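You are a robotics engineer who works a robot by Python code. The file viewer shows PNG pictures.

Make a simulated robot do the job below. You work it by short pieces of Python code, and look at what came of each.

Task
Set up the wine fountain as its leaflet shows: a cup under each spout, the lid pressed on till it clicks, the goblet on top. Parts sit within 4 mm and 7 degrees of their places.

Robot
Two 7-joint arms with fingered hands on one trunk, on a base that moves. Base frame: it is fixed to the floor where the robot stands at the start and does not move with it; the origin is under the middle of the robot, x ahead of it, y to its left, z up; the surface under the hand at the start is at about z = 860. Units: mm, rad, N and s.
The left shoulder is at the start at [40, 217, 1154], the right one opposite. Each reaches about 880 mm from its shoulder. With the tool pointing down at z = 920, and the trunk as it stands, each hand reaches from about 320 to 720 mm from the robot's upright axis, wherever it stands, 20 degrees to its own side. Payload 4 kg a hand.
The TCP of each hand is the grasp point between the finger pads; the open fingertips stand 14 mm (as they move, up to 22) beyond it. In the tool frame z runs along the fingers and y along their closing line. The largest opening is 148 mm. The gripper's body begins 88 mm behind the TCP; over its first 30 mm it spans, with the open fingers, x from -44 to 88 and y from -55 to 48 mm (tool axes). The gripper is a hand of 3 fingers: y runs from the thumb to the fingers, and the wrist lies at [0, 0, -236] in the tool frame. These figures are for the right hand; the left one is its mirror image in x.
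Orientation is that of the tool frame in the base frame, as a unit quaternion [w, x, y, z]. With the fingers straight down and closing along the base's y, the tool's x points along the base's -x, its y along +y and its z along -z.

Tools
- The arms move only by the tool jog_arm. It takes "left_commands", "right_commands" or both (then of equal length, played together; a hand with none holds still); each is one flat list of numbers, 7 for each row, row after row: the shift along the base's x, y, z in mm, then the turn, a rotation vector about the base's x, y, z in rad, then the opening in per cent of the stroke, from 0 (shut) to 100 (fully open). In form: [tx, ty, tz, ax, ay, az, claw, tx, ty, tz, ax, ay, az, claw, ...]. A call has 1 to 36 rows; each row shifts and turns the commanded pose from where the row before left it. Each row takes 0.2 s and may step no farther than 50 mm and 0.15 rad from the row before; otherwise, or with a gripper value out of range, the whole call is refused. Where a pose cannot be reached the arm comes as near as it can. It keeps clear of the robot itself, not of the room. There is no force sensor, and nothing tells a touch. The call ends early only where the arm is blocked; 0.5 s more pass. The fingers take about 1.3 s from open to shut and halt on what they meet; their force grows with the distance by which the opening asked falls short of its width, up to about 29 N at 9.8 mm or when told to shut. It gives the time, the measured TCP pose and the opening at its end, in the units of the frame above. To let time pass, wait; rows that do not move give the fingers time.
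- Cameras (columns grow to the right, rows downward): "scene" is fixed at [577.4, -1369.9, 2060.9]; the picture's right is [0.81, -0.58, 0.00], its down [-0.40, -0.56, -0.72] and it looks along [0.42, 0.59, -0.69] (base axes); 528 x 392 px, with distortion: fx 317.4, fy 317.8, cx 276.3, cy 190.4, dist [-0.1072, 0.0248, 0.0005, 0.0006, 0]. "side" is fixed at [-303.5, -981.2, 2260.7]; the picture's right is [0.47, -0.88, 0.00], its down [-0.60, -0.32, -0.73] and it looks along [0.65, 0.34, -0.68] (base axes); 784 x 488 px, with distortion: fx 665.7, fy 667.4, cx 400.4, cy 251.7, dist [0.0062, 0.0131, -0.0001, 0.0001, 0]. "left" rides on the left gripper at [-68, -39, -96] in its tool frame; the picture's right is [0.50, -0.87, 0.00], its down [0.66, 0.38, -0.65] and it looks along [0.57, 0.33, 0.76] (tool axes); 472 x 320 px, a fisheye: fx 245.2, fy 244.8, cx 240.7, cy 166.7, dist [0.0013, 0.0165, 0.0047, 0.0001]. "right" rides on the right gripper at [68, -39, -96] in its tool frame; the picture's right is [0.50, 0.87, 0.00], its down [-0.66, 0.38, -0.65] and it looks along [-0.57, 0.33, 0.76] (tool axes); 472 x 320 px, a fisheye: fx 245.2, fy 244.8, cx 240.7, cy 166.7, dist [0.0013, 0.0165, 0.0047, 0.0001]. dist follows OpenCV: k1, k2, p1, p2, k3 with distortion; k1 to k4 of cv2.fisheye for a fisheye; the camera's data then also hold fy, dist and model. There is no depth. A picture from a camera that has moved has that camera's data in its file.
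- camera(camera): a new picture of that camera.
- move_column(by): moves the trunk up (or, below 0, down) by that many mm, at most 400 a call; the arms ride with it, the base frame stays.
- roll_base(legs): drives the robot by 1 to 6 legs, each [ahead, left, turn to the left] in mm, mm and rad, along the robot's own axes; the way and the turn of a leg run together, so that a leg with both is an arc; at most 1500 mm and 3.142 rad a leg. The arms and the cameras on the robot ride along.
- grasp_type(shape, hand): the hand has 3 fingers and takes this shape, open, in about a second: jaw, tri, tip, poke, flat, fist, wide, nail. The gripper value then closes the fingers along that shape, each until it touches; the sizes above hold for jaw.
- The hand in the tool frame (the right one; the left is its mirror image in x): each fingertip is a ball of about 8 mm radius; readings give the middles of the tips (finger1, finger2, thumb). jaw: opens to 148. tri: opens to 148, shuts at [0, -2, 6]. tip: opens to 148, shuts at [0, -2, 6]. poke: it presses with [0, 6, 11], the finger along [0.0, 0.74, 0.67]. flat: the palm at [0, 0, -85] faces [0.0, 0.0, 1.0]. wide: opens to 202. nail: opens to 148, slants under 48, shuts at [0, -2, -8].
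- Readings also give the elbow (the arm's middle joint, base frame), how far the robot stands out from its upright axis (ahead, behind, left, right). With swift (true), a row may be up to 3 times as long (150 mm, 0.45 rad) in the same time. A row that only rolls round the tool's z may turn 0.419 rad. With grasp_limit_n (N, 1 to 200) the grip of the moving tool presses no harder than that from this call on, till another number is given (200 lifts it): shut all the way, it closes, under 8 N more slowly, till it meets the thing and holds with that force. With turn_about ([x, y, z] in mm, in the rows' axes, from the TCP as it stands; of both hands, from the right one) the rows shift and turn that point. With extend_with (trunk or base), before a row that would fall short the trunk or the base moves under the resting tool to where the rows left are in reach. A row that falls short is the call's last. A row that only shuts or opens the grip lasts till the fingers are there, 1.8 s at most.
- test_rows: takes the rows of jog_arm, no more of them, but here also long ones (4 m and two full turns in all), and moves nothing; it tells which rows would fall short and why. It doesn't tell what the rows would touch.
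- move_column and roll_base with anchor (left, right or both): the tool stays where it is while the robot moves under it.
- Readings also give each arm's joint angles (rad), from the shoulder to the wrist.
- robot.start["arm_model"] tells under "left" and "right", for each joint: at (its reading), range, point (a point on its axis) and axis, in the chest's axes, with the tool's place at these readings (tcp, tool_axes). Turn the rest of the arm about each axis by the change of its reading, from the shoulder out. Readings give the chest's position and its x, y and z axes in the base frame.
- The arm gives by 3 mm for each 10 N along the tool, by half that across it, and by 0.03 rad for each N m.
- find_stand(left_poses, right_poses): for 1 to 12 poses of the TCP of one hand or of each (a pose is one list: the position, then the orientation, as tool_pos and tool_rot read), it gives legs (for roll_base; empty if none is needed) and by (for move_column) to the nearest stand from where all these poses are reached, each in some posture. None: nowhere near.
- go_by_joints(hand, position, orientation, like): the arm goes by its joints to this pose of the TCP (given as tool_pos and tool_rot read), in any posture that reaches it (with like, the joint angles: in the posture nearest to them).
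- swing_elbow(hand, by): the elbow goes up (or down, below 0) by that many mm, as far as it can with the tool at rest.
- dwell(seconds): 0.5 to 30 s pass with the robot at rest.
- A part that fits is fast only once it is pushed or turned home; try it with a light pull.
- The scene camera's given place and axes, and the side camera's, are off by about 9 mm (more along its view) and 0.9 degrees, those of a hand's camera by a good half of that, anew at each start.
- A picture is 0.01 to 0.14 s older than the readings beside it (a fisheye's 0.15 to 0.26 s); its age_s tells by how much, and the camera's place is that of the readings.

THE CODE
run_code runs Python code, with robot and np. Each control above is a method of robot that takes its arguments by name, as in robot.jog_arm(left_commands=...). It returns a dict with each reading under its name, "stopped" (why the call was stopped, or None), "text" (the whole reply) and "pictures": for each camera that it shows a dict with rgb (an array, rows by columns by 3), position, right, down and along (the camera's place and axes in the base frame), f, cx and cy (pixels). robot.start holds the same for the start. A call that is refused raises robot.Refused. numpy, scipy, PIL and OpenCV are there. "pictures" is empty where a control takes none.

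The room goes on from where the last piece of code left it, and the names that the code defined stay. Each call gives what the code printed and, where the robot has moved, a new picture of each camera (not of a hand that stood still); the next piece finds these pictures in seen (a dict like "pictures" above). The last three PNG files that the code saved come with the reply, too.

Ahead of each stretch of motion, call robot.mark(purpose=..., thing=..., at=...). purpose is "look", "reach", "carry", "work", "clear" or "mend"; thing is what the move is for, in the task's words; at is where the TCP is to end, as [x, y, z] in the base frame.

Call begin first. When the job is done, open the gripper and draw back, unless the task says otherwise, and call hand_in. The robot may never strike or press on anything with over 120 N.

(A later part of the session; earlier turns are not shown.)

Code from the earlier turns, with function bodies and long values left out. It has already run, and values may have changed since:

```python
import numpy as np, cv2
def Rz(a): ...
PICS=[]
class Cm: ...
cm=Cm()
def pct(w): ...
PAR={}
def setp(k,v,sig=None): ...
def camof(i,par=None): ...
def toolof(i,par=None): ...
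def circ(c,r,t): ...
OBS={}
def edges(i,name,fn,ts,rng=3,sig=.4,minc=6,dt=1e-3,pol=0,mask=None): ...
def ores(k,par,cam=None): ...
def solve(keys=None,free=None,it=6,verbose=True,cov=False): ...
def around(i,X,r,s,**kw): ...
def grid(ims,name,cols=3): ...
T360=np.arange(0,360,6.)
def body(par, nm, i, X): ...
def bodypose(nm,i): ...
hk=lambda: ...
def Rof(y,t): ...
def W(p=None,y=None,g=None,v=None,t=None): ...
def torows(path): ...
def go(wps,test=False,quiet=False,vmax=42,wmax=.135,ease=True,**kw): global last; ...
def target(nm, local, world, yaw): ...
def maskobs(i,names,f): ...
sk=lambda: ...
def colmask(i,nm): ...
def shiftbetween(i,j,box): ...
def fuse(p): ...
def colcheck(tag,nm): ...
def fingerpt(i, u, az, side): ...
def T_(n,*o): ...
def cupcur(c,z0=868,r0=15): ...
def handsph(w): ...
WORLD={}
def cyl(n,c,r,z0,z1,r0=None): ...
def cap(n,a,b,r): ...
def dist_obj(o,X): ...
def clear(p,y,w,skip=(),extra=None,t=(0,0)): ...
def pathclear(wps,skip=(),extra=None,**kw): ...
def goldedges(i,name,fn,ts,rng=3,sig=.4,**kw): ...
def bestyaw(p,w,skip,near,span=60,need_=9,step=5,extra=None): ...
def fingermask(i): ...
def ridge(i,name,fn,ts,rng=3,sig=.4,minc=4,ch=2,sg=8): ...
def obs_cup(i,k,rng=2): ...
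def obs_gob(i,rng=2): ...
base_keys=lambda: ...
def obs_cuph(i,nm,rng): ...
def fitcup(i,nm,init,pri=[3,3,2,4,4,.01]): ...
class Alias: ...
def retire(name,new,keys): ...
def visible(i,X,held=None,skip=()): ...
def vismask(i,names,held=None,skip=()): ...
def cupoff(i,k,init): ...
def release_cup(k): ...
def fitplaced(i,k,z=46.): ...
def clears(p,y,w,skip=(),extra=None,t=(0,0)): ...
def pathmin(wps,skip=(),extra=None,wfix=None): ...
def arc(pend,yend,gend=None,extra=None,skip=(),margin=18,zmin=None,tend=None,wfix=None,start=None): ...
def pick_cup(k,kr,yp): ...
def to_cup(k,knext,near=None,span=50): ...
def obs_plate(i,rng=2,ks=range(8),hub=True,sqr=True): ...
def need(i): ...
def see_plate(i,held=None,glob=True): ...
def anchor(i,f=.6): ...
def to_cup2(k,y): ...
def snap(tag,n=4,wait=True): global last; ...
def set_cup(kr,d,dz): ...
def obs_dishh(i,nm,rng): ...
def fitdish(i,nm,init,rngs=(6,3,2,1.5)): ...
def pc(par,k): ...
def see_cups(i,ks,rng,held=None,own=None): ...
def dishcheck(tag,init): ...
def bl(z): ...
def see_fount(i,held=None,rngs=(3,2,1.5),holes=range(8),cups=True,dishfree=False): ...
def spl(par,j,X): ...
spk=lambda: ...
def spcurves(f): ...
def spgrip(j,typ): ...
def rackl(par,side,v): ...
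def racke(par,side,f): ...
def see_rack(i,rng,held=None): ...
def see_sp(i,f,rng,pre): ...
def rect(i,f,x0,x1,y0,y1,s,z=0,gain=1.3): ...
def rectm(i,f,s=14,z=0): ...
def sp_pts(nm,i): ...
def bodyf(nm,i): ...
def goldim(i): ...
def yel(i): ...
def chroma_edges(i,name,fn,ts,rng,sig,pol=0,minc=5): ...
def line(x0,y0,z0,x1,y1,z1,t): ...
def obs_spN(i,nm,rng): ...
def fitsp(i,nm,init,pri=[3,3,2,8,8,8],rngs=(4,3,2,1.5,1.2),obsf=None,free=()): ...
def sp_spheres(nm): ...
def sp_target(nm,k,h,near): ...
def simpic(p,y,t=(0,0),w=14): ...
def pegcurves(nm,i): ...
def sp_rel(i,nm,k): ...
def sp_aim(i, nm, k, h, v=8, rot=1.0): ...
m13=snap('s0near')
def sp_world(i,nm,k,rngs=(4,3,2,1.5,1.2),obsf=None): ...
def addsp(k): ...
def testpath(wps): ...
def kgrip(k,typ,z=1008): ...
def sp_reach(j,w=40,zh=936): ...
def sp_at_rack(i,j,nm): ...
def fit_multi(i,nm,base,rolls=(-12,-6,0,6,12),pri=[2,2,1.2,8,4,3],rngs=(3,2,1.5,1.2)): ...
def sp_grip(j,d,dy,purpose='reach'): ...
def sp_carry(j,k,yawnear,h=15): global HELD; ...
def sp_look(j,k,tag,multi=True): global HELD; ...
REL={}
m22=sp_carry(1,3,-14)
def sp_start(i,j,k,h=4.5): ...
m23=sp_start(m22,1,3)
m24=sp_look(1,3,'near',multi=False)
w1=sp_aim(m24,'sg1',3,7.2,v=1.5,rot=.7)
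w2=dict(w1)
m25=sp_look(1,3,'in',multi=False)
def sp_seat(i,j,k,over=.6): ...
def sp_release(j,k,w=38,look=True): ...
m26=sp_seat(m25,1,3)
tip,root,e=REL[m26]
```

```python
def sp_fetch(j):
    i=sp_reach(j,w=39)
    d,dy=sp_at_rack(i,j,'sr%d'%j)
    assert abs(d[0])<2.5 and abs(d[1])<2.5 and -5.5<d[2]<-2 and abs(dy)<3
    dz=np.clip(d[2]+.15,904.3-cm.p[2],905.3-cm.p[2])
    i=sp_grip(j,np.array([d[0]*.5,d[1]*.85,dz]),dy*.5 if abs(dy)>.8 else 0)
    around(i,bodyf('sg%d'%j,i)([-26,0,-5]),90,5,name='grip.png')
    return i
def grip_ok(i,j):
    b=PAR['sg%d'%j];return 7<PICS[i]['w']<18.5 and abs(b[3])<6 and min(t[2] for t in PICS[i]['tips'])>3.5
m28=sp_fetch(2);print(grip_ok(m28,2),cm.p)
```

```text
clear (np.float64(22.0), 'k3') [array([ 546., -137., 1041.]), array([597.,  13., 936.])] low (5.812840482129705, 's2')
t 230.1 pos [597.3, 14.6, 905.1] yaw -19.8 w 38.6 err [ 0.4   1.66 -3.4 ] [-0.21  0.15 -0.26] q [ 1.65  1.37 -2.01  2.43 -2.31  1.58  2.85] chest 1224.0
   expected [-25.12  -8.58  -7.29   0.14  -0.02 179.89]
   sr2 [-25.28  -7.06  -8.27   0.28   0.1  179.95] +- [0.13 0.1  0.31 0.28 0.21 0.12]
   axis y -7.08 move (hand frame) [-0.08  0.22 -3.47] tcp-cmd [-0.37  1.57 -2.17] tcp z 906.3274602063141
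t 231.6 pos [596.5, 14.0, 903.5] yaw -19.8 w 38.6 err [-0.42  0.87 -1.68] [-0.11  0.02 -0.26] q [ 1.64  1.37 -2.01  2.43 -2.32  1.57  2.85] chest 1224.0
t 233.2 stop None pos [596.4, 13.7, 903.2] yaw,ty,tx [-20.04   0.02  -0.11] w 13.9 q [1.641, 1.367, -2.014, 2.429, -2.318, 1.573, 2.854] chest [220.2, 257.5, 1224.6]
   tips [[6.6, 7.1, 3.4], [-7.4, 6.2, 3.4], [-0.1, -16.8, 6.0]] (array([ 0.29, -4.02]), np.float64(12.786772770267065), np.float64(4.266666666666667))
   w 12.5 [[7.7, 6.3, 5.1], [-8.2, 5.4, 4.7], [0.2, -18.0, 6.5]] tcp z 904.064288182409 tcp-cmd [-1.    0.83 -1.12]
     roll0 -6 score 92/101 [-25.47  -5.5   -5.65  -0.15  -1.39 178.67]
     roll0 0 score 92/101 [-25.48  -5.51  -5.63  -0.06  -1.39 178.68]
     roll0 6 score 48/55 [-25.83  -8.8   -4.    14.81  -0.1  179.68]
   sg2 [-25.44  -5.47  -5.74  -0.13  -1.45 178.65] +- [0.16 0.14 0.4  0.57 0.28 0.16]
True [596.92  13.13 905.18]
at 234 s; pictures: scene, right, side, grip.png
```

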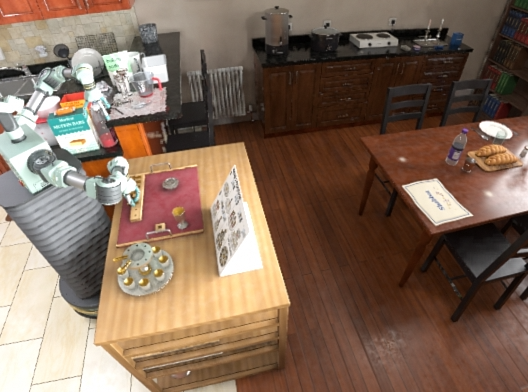

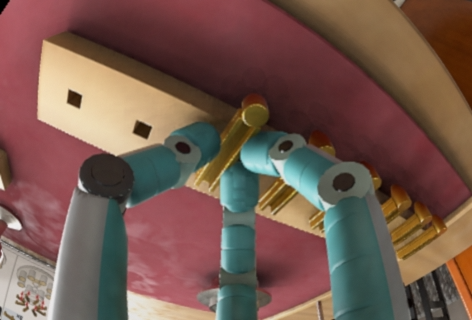

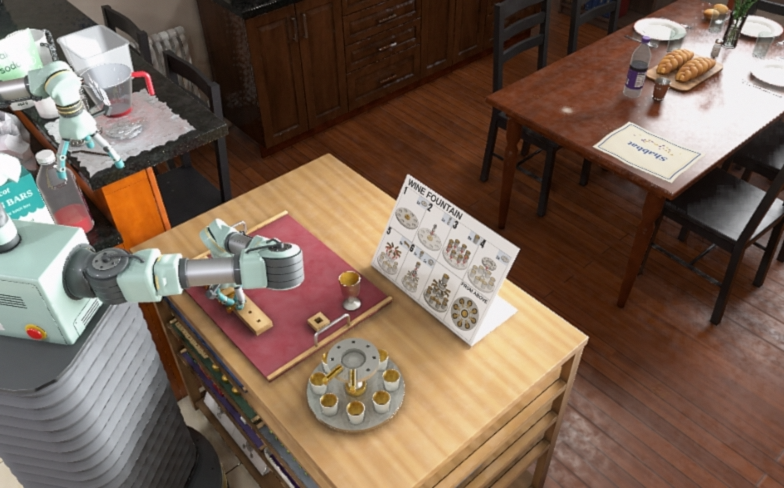

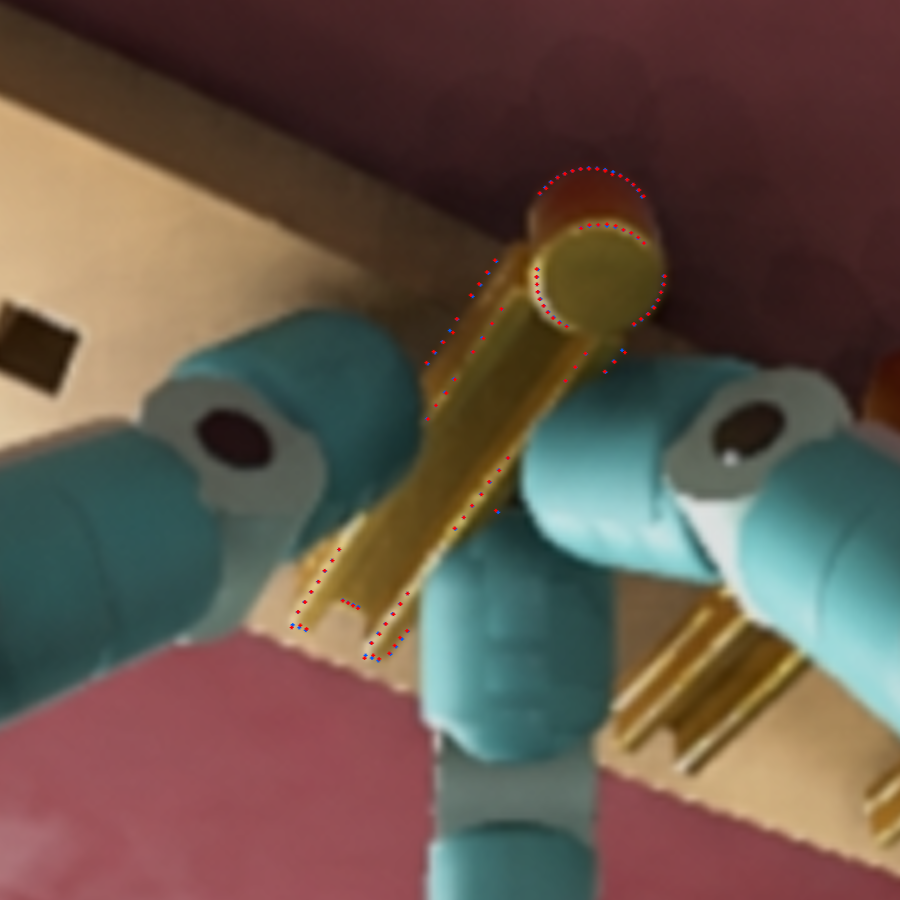

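```python
ESS=np.array([-.5,.65,0])
def sp_start(i,j,k,h=4.7,f=.5):
    nm='sg%d'%j
    w1=sp_aim(i,nm,k,9.5,v=2.5);e=toolof(i)[0]-cm.p;e[2]=0
    w1['p']=w1['p']+f*(e-ESS)+Rz(PAR['dish'][3]+45*k)@[.1,-.1,0]
    w2=dict(w1);w2['p']=w1['p']-[0,0,9.5-h];w2['v']=1.7
    print('   corr',w1['p']-cm.p,w1['y']-cm.yaw,w1['t']-cm.t)
    robot.mark(purpose='carry',thing='spout',at=[float(x) for x in w2['p']-[0,0,h]])
    go([w1,w2],ease=False)
    return sp_look(j,k,'in',multi=False)
m29=sp_carry(2,2,-59,h=14.5)
tip,root,e=REL[m29]
if np.abs(tip[:2]).max()<2.5 and np.abs(e).max()<5 and tip[2]>1: m30=sp_start(m29,2,2)
```

```text
clear (np.float64(16.5), 'dish') [array([ 554., -137., 1035.]), array([ 490., -361., 1035.])] yaw -57.84586704050304 tilt [0.13 1.45]
t 235.1 pos [596.9, 12.7, 929.0] yaw -19.8 w 13.0 err [-0.02 -0.43 -2.18] [-0.09  0.13 -0.15] q [ 1.7   1.39 -1.97  2.45 -2.27  1.66  2.81] chest 1224.6
t 238.3 pos [489.3, -360.7, 1021.4] yaw -57.8 w 12.8 err [-1.15  0.6  -1.7 ] [-0.08  0.11 -0.21] q [ 1.67  2.21 -1.48  1.76 -2.36  2.21  1.65] chest 1225.3
   w 12.8 [[7.7, 6.3, 5.1], [-8.8, 4.2, 4.5], [0.2, -18.0, 6.5]]
     roll0 -5 score 46/56 [-24.82  -4.25  -6.56  -6.77  -2.92 179.6 ]
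     roll0 0 score 50/64 [-24.99  -6.18  -6.74   6.79  -3.1  178.38]
     roll0 5 score 50/66 [-25.05  -6.23  -6.61   7.11  -3.06 178.29]
   sg2 [-24.97  -6.17  -6.8    7.05  -3.14 178.39] +- [0.22 0.17 0.52 0.7  0.37 0.22]
  tip(out,side,up) [ 0.4  -0.92  4.4 ] root [ 0.62  0.07 12.33] roll,pitch,yaw [-7.1   1.53 -0.68] tcp-cmd [-0.87  1.01 -2.24] n [ 0.3  -0.47 -0.78]
at 239 s; pictures: scene, right, side, cur.png
```

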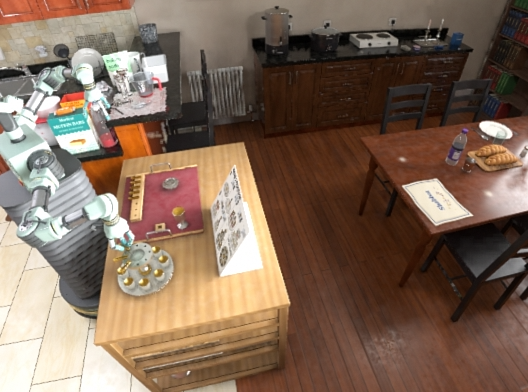

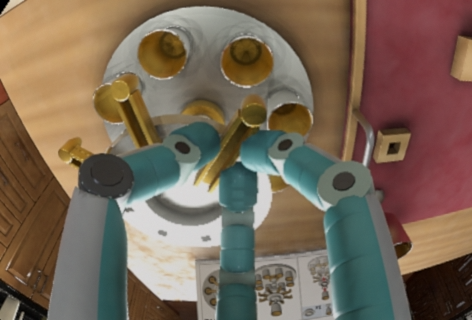

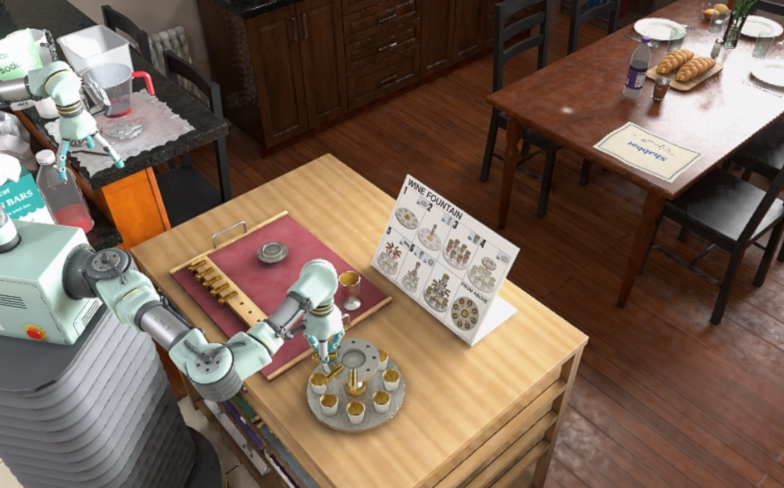

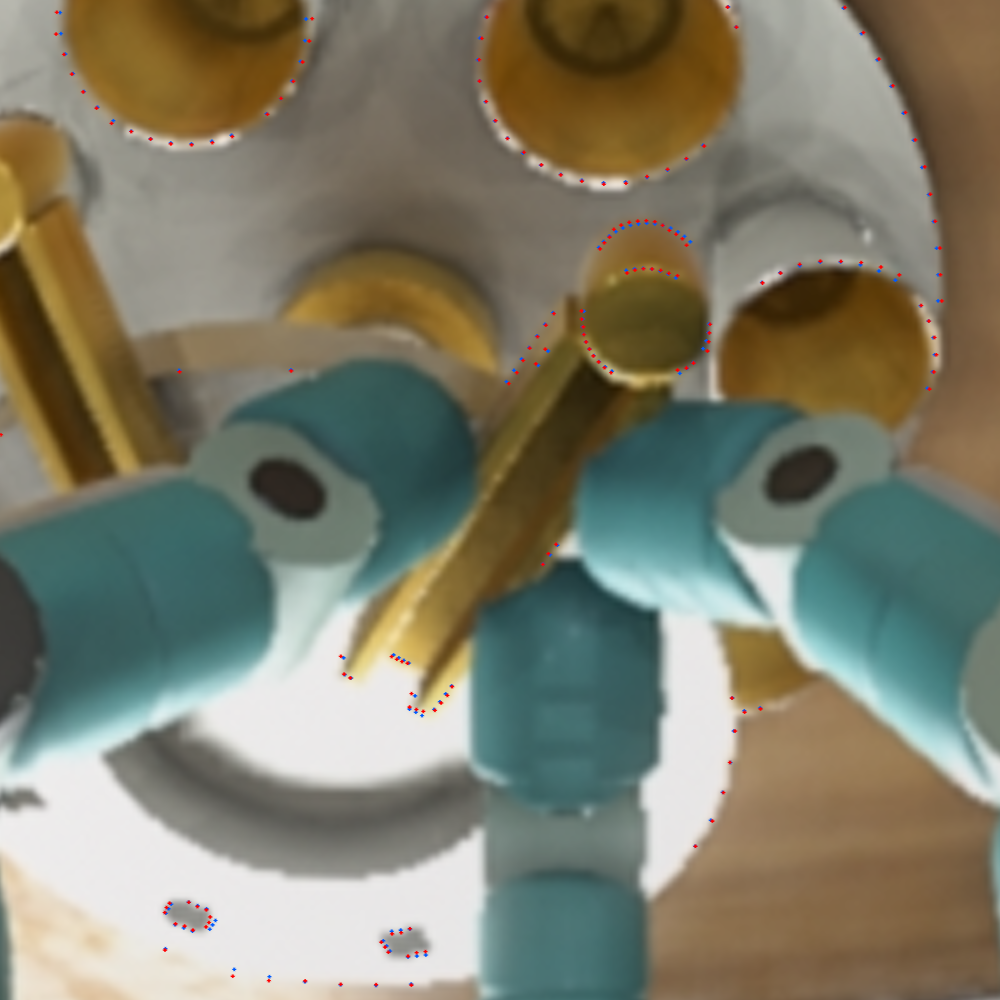

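```python
def spcurves(nm,i):
    f=bodyf(nm,i);M=PAR['sM'];t=np.linspace(0,1,10)
    return [f(circ([0,0,0],M[1],T360)),f(circ([0,0,M[2]],M[3],np.arange(-60,121,5.))),f(line(-6,6,M[4],-52,6,M[4],t)),f(line(-5,-M[5],-.3,-52,-M[5],-.3,t)),f(line(-5,M[5],-.3,-52,M[5],-.3,t))]
ims=[]
for i,nm in ((m29,'sg2'),):
    c=bodyf(nm,i)([-24,0,-5])
    ims+=[around(i,c,52,9,obs=False,gain=1.15),around(i,c,52,9,curves=spcurves(nm,i),gain=1.15)]
c=bodyf('sg2',m28)([-24,0,-5]);ims+=[around(m28,c,52,9,obs=False,gain=1.5),around(m22,bodyf('sg2',m22)([-24,0,-5]),52,9,obs=False,gain=1.15)]
grid(ims,'cur.png',2)
```

```text
at 239 s; pictures: cur.png
```

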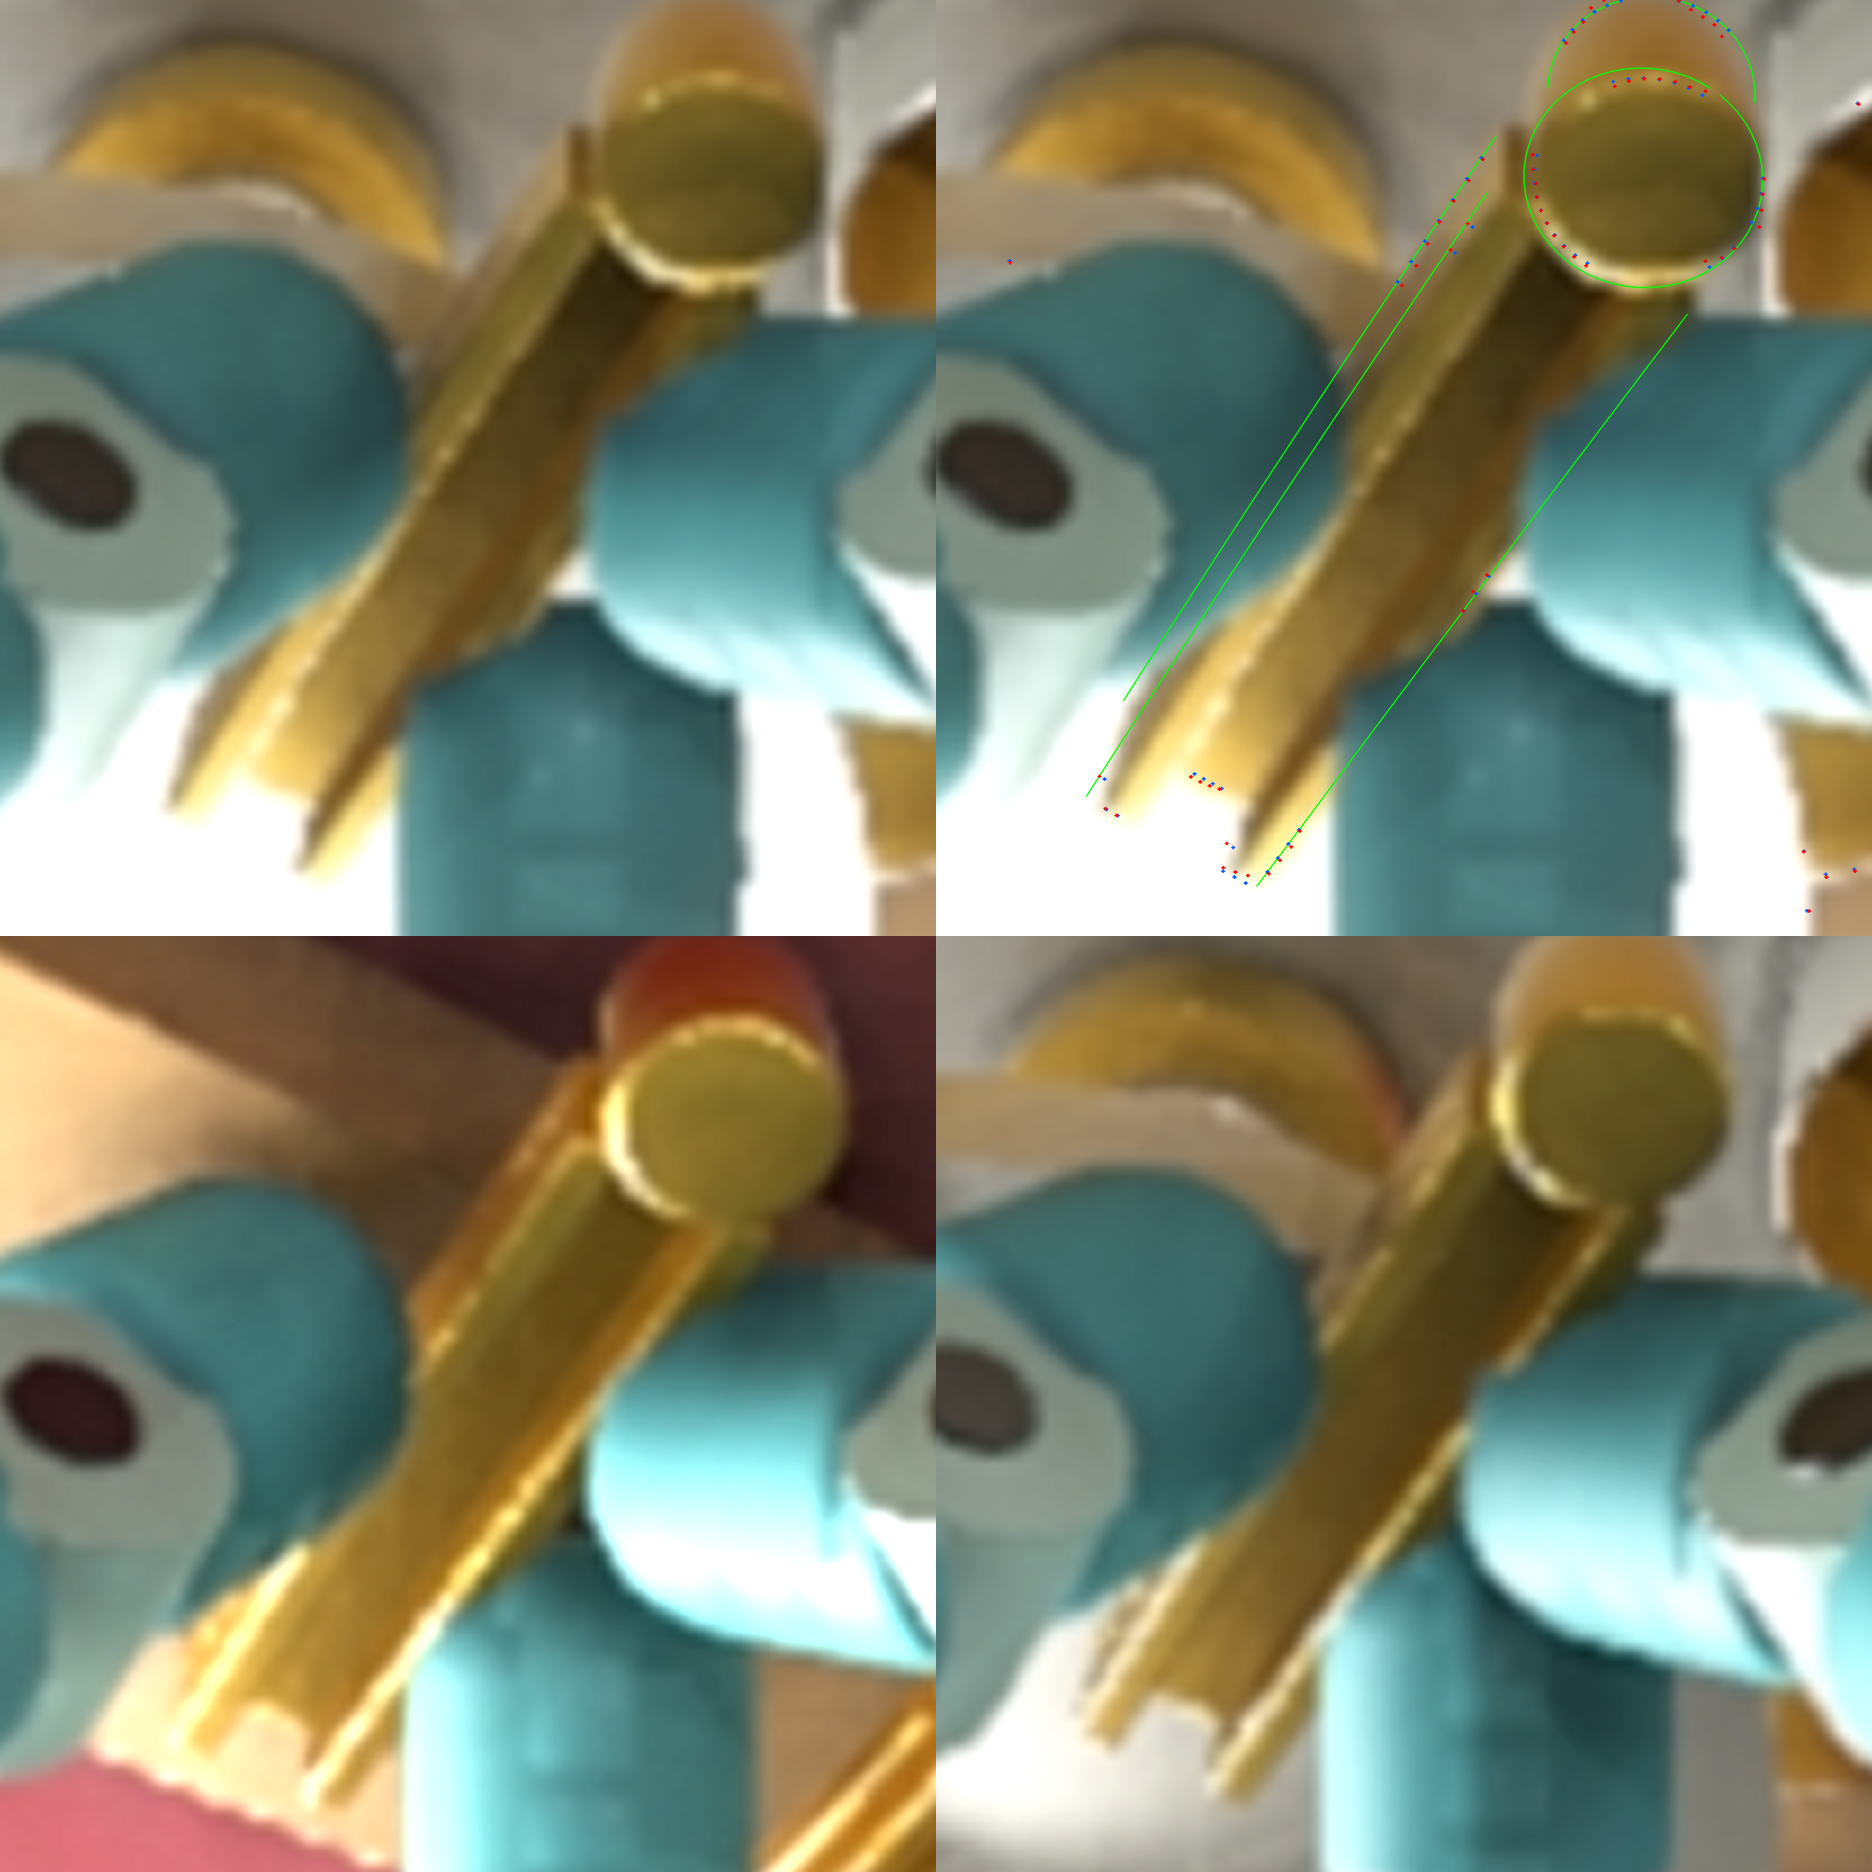

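```python
if '_obs_spN0' not in globals(): _obs_spN0=obs_spN
setp('sN',[6.,6.],[.5,.5])
def obs_spN(i,nm,rng):
    _obs_spN0(i,nm,rng)
    f=lambda p,X:body(p,nm,i,X)
    O,R_=bodypose(nm,i);c=R_.T@(np.array(camof(i)['position'])-O);az=np.arctan2(c[1],c[0]);da=np.arccos(6/np.hypot(*c[:2]))
    for q,a in enumerate((az-da,az+da)):
        cs,sn=np.cos(a),np.sin(a)
        chroma_edges(i,'h_sil%d'%q,lambda p,t,cs=cs,sn=sn,q=q:f(p,line(p['sN'][q]*cs,p['sN'][q]*sn,-1,p['sN'][q]*cs,p['sN'][q]*sn,-11,t)),np.arange(0,1.01,.1),min(rng,2),.45)
ims=[]
for i,nm in ((m13,'sp5'),(m22,'sg1'),(m26,'sg1'),(m29,'sg2')):
    b0=PAR[nm].copy()
    if i==m22: b0=np.array([-24.55,-7.66,-6.66,1.03,-1.76,179.11])
    print(i,b0);fitsp(i,'tmp',b0,pri=[2,2,1.5,6,4,3],rngs=(2,1.5,1.2))
    for k_ in hk():
        if k_[0]==i: r=ores(k_,PAR)*OBS[k_]['sig'];print('      ',k_[1],len(r),'%.2f %.2f'%(r.mean(),r.std()),end=';')
    print()
    ims.append(around(i,bodyf('tmp',i)([-20,0,-5]),56,8,gain=1.15))
grid(ims,'cur.png',2)
```

```text
72 [-24.55  -7.11  -4.99   3.11  -1.99 179.3 ]
   tmp [-24.22  -6.92  -5.66   2.3   -2.35 179.2 ] +- [0.16 0.13 0.39 0.55 0.29 0.15]
       h_ring 17 -0.07 0.35;       h_nozside 7 0.16 0.19;       h_foot 16 0.23 0.19;       h_near 9 -0.19 0.67;       h_far 6 0.45 0.28;       h_ridgeF 14 -0.19 0.14;       h_ridgeN 12 0.02 0.08;       h_tip1 3 0.01 0.21;       h_tip-1 2 0.09 0.15;       h_floor 4 -0.04 0.05;       h_sil0 10 -0.70 0.33;       h_sil1 9 0.29 0.42;
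81 [-24.55  -7.66  -6.66   1.03  -1.76 179.11]
   tmp [-24.06  -7.38  -7.73   0.15  -2.35 179.  ] +- [0.15 0.12 0.38 0.58 0.28 0.15]
       h_ring 18 0.11 0.22;       h_nozside 8 0.49 0.26;       h_foot 16 0.08 0.26;       h_near 5 -0.04 0.73;       h_far 8 0.35 0.10;       h_ridgeF 14 -0.29 0.14;       h_ridgeN 12 0.20 0.23;       h_tip1 3 0.19 0.08;       h_tip-1 3 0.24 0.09;       h_floor 4 0.14 0.17;       h_sil0 11 -0.67 0.25;       h_sil1 7 0.15 0.13;
85 [-24.52  -7.68  -7.72   0.46  -4.49 179.26]
   tmp [-24.14  -7.42  -8.58  -0.3   -5.02 179.09] +- [0.15 0.12 0.39 0.6  0.3  0.16]
       h_ring 19 0.13 0.16;       h_nozside 7 0.51 0.08;       h_foot 14 0.17 0.36;       h_near 7 -0.11 0.38;       h_far 7 0.29 0.22;       h_ridgeF 14 -0.17 0.10;       h_ridgeN 12 0.32 0.33;       h_tip1 3 0.27 0.29;       h_tip-1 3 0.22 0.33;       h_floor 4 0.01 0.15;       h_sil0 11 -0.63 0.38;       h_sil1 7 0.40 0.12;
89 [-24.97  -6.17  -6.8    7.05  -3.14 178.39]
   tmp [-24.04  -5.69  -8.88   4.52  -4.31 178.47] +- [0.16 0.15 0.42 0.68 0.33 0.23]
       h_ring 17 0.05 0.28;       h_nozside 6 0.71 0.43;       h_foot 16 -0.01 0.67;       h_near 6 -1.02 0.17;       h_ridgeN 3 0.90 0.27;       h_tip-1 3 -0.20 0.19;       h_floor 4 -0.31 0.10;       h_far 7 -0.10 0.12;       h_ridgeF 1 1.20 0.00;       h_tip1 2 0.17 0.06;       h_sil0 11 -0.42 0.20;
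at 239 s; pictures: cur.png
```

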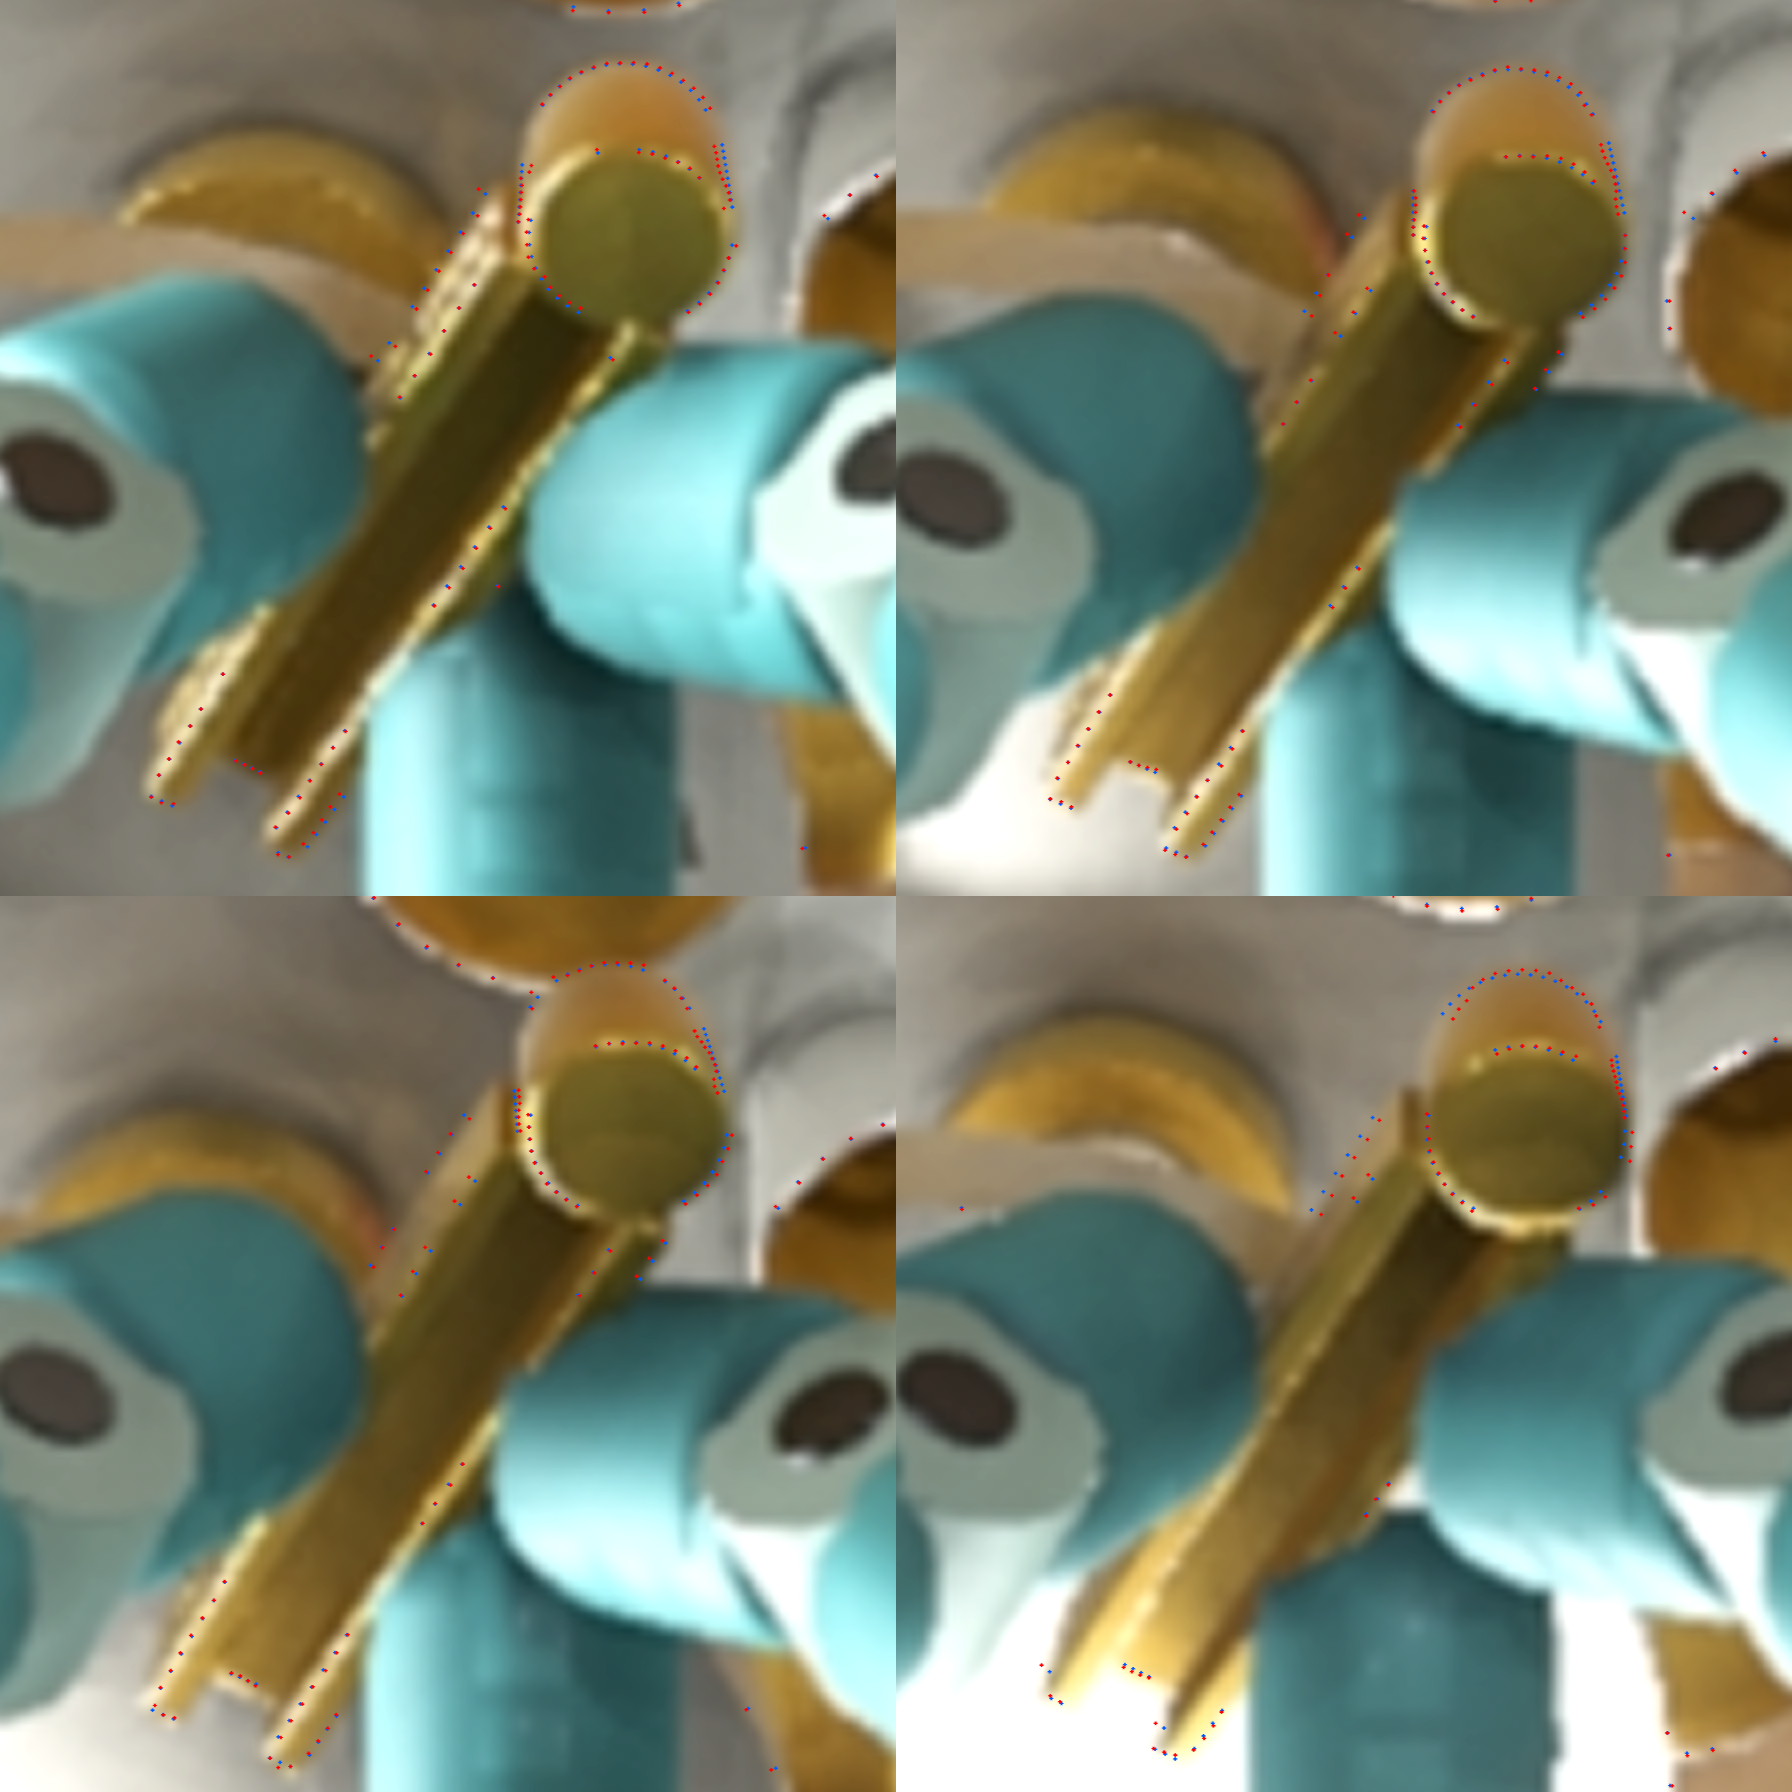

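```python
ks=[]
for i,nm,b0 in ((m13,'ta',[-24.55,-7.11,-4.99,3.11,-1.99,179.3]),(m22,'tb',[-24.55,-7.66,-6.66,1.03,-1.76,179.11]),(m26,'tc',[-24.52,-7.68,-7.72,0.46,-4.49,179.26])):
    setp(nm,b0);obs_spN(i,nm,1.5);ks+=[k for k in hk() if k[0]==i and 'sil' in k[1]]
solve(ks,['sN'])
for b0 in ([-24.97,-6.17,-6.5,7.05,-3.14,178.39],[-24.97,-5.8,-6.5,3.,-3.14,178.39]):
    fitsp(m29,'sg2',b0,pri=[2,2,.4,6,4,3],rngs=(2,1.5,1.2,1.2))
    REL[m29]=sp_rel(m29,'sg2',2)
    for k_ in hk():
        if k_[0]==m29: r=ores(k_,PAR)*OBS[k_]['sig'];print('      ',k_[1],len(r),'%.2f %.2f'%(r.mean(),r.std()),end=';')
    print()
around(m29,bodyf('sg2',m29)([-20,0,-5]),56,10,gain=1.15,name='cur.png');
```

```text
sN [5.55 5.91] +- [0.04 0.05]
   sg2 [-24.89  -6.13  -6.93   6.74  -3.2  178.41] +- [0.13 0.12 0.3  0.6  0.26 0.21]
  tip(out,side,up) [ 0.3  -0.88  4.3 ] root [ 0.53  0.06 12.25] roll,pitch,yaw [-6.8   1.6  -0.66] tcp-cmd [-0.87  1.01 -2.24] n [ 0.3  -0.47 -0.78]
       h_ring 17 0.07 0.26;       h_nozside 7 0.16 0.54;       h_foot 14 -0.00 0.51;       h_near 7 -0.44 0.21;       h_ridgeN 3 0.67 0.07;       h_tip-1 3 -0.58 0.20;       h_floor 4 -0.34 0.12;       h_far 7 -0.06 0.28;       h_ridgeF 1 0.94 0.00;       h_tip1 2 0.04 0.05;       h_sil0 11 -0.40 0.41;       h_sil1 4 1.21 0.01;
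   sg2 [-24.88  -6.13  -6.94   6.76  -3.22 178.4 ] +- [0.13 0.12 0.3  0.61 0.26 0.21]
  tip(out,side,up) [ 0.28 -0.88  4.3 ] root [ 0.52  0.06 12.24] roll,pitch,yaw [-6.81  1.61 -0.68] tcp-cmd [-0.87  1.01 -2.24] n [ 0.3  -0.47 -0.78]
       h_ring 17 0.06 0.26;       h_nozside 7 0.15 0.54;       h_foot 14 0.01 0.51;       h_near 7 -0.45 0.22;       h_ridgeN 3 0.67 0.09;       h_tip-1 3 -0.59 0.25;       h_floor 4 -0.38 0.12;       h_far 7 -0.06 0.28;       h_ridgeF 1 0.92 0.00;       h_tip1 2 0.07 0.05;       h_sil0 11 -0.44 0.43;       h_sil1 4 1.14 0.00;
at 239 s; pictures: cur.png
```

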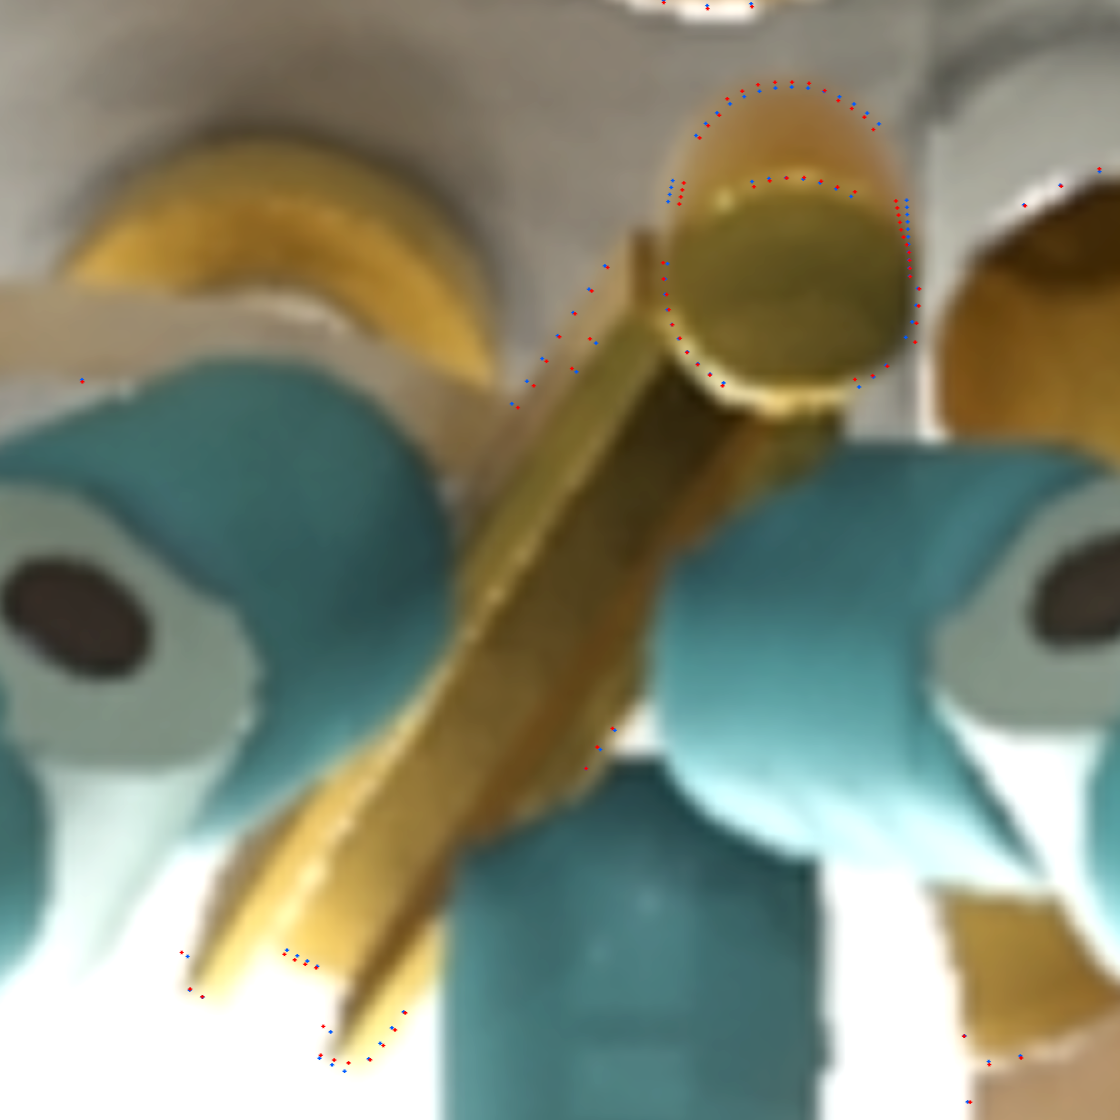

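```python
fitsp(m29,'sg2',[-24.9,-6.,-6.6,4.5,-3.14,178.4],pri=[2,2,.4,.5,4,3],rngs=(1.5,1.2));REL[m29]=sp_rel(m29,'sg2',2)
w1=sp_aim(m29,'sg2',2,10,v=1.5,rot=.85);e=toolof(m29)[0]-cm.p;e[2]=0;w1['p']=w1['p']+.5*(e-ESS);print(w1['p']-cm.p,w1['y'],w1['t'])
robot.mark(purpose='carry',thing='spout',at=[float(x) for x in w1['p']-[0,0,10]])
go([w1],ease=False)
m30=sp_look(2,2,'near',multi=False)
around(m30,bodyf('sg2',m30)([-20,0,-5]),56,9,gain=1.15,name='cur.png');
```

```text
sg2 [-24.76  -6.01  -7.17   4.57  -3.36 178.33] +- [0.12 0.11 0.29 0.4  0.25 0.21]
  tip(out,side,up) [ 0.12 -0.31  4.14] root [ 0.38  0.33 12.11] roll,pitch,yaw [-4.63  1.81 -0.69] tcp-cmd [-0.87  1.01 -2.24] n [ 0.3  -0.47 -0.78]
[ 1.15  0.17 -2.15] -57.368493972767 [-3.76  3.12]
t 239.5 pos [490.8, -359.6, 1018.9] yaw -57.4 w 12.8 err [-0.8   1.53 -2.05] [ 0.14 -0.15 -0.08] q [ 1.62  2.17 -1.48  1.74 -2.37  2.23  1.65] chest 1225.6
   w 12.8 [[7.7, 6.3, 5.1], [-8.8, 4.2, 4.5], [0.2, -18.0, 6.5]]
   sg2 [-24.8   -5.97  -7.27   1.33  -3.43 175.94] +- [0.15 0.13 0.37 0.67 0.3  0.18]
  tip(out,side,up) [0.17 2.59 2.15] root [ 0.22  2.26 10.14] roll,pitch,yaw [ 2.34  0.48 -2.25] tcp-cmd [-0.85  0.88 -2.16] n [-0.19  0.02 -0.33]
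at 240 s; pictures: scene, right, side, cur.png
```

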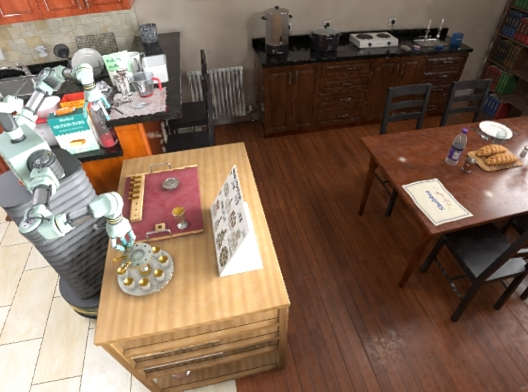

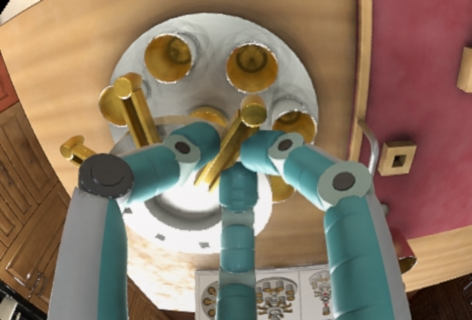

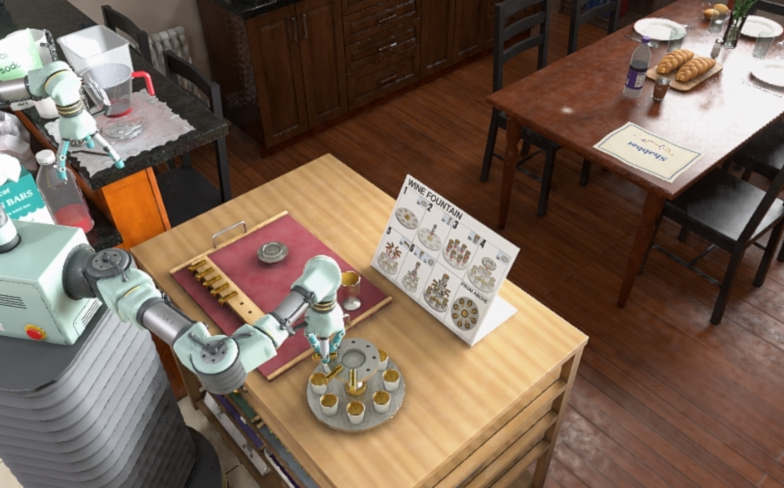

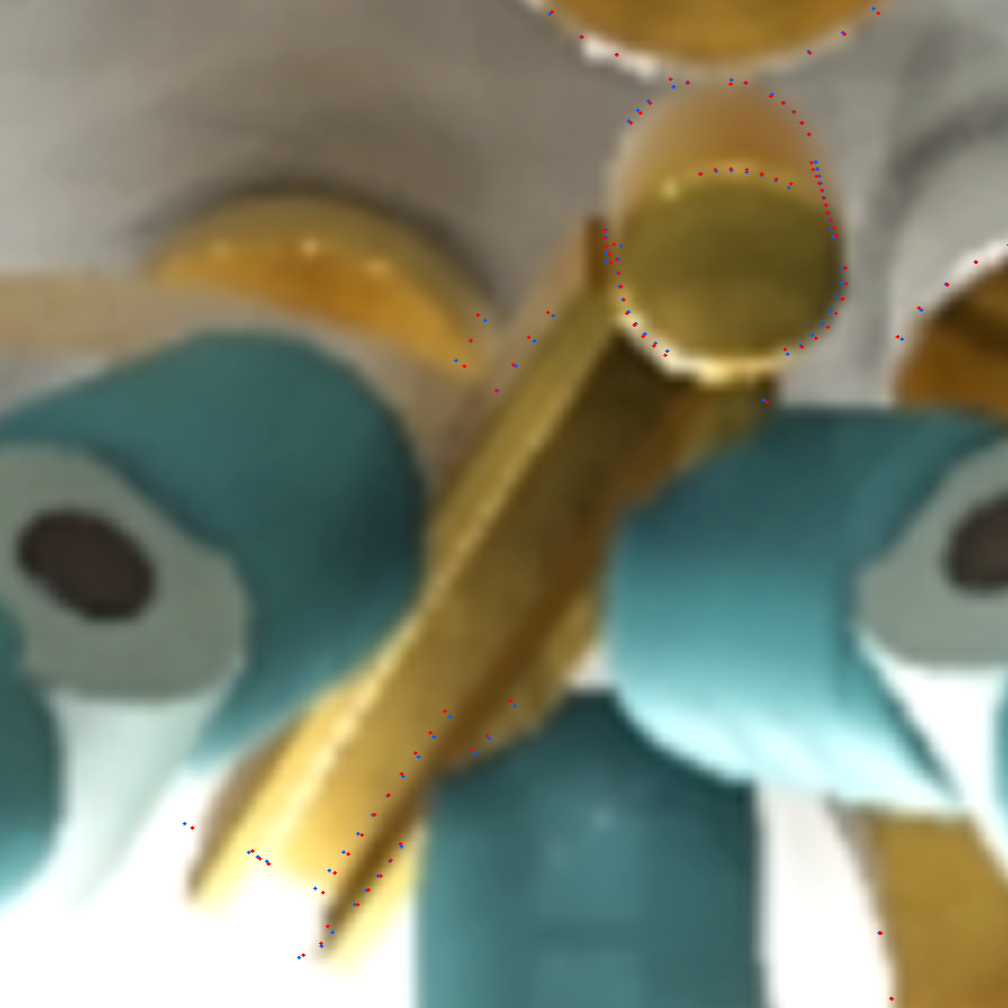

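```python
def obs_spB(i,nm,rng):
    obs_spN(i,nm,rng)
    for n_ in ('h_ridgeF','h_ridgeN'): OBS.pop((i,n_),None)
    f=lambda p,X:body(p,nm,i,X)
    ridge(i,'h_inN',lambda p,t:f(p,line(-9,3.3,-.2,-50,3.3,-.2,t)),np.arange(0,1.01,.04),rng,sig=.6,minc=4)
    edges(i,'h_topN',lambda p,t:f(p,line(-6,5.8,-.3,-50,5.8,-.3,t)),np.arange(0,1.01,.04),rng,sig=.7,minc=3)
    edges(i,'h_inF',lambda p,t:f(p,line(-34,-3.3,-.3,-51,-3.3,-.3,t)),np.arange(0,1.01,.1),rng,sig=.7,minc=3)
    edges(i,'h_flF',lambda p,t:f(p,line(-16,-3,-7.1,-49,-3,-7.1,t)),np.arange(0,1.01,.05),rng,sig=.7,minc=3)
def clr_h(i):
    for k_ in [k for k in hk() if k[0]==i]: del OBS[k_]
def resid(i):
    for k_ in hk():
        if k_[0]==i: r=ores(k_,PAR)*OBS[k_]['sig'];print('  ',k_[1],len(r),'%.2f %.2f'%(r.mean(),r.std()),end=';')
    print()
ims=[]
for i in (m29,m30):
    clr_h(i);fitsp(i,'sg2',[-24.76,-6.01,-7.0,4.57,-3.36,178.33],pri=[2,2,.4,4,3,2],rngs=(1.5,1.2,1.2),obsf=obs_spB);resid(i)
    REL[i]=sp_rel(i,'sg2',2);ims.append(around(i,bodyf('sg2',i)([-20,0,-5]),56,8,gain=1.1))
grid(ims,'cur.png',2)
```

```text
sg2 [-24.64  -5.95  -7.43   5.38  -3.35 179.53] +- [0.12 0.1  0.29 0.48 0.25 0.13]
   h_ring 17 0.14 0.23;   h_nozside 7 0.27 0.49;   h_foot 16 -0.17 0.55;   h_near 6 -0.25 0.16;   h_far 8 1.22 0.27;   h_tip1 3 0.15 0.08;   h_tip-1 3 -0.36 0.16;   h_floor 4 -0.41 0.17;   h_sil0 11 -0.30 0.43;   h_inN 17 0.07 0.21;   h_topN 10 -0.09 0.60;   h_inF 6 0.00 0.68;   h_flF 16 -0.31 0.22;   h_sil1 1 -0.19 0.00;
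  tip(out,side,up) [ 0.01 -1.44  3.95] root [ 0.27 -0.69 11.92] roll,pitch,yaw [-5.4   1.89  0.48] tcp-cmd [-2.02  0.84 -0.09] n [ 0.3  -0.47 -0.78]
   sg2 [-24.69  -5.9   -7.37   1.94  -3.18 179.4 ] +- [0.12 0.1  0.29 0.56 0.24 0.16]
   h_ring 17 0.23 0.21;   h_nozside 8 0.30 0.36;   h_foot 13 -0.08 0.17;   h_near 5 -0.56 0.59;   h_far 8 0.71 0.25;   h_tip1 3 0.45 0.22;   h_tip-1 3 -0.29 0.30;   h_floor 4 -0.37 0.08;   h_sil0 11 -0.11 0.29;   h_sil1 4 0.03 0.27;   h_inN 19 0.01 0.11;   h_topN 9 -0.05 0.76;   h_inF 6 -0.20 0.67;   h_flF 1 -0.76 0.00;
  tip(out,side,up) [ 0.13 -0.06  1.75] root [ 0.15 -0.3   9.74] roll,pitch,yaw [1.75 0.08 1.18] tcp-cmd [-0.85  0.88 -2.16] n [-0.19  0.02 -0.33]
at 240 s; pictures: cur.png
```

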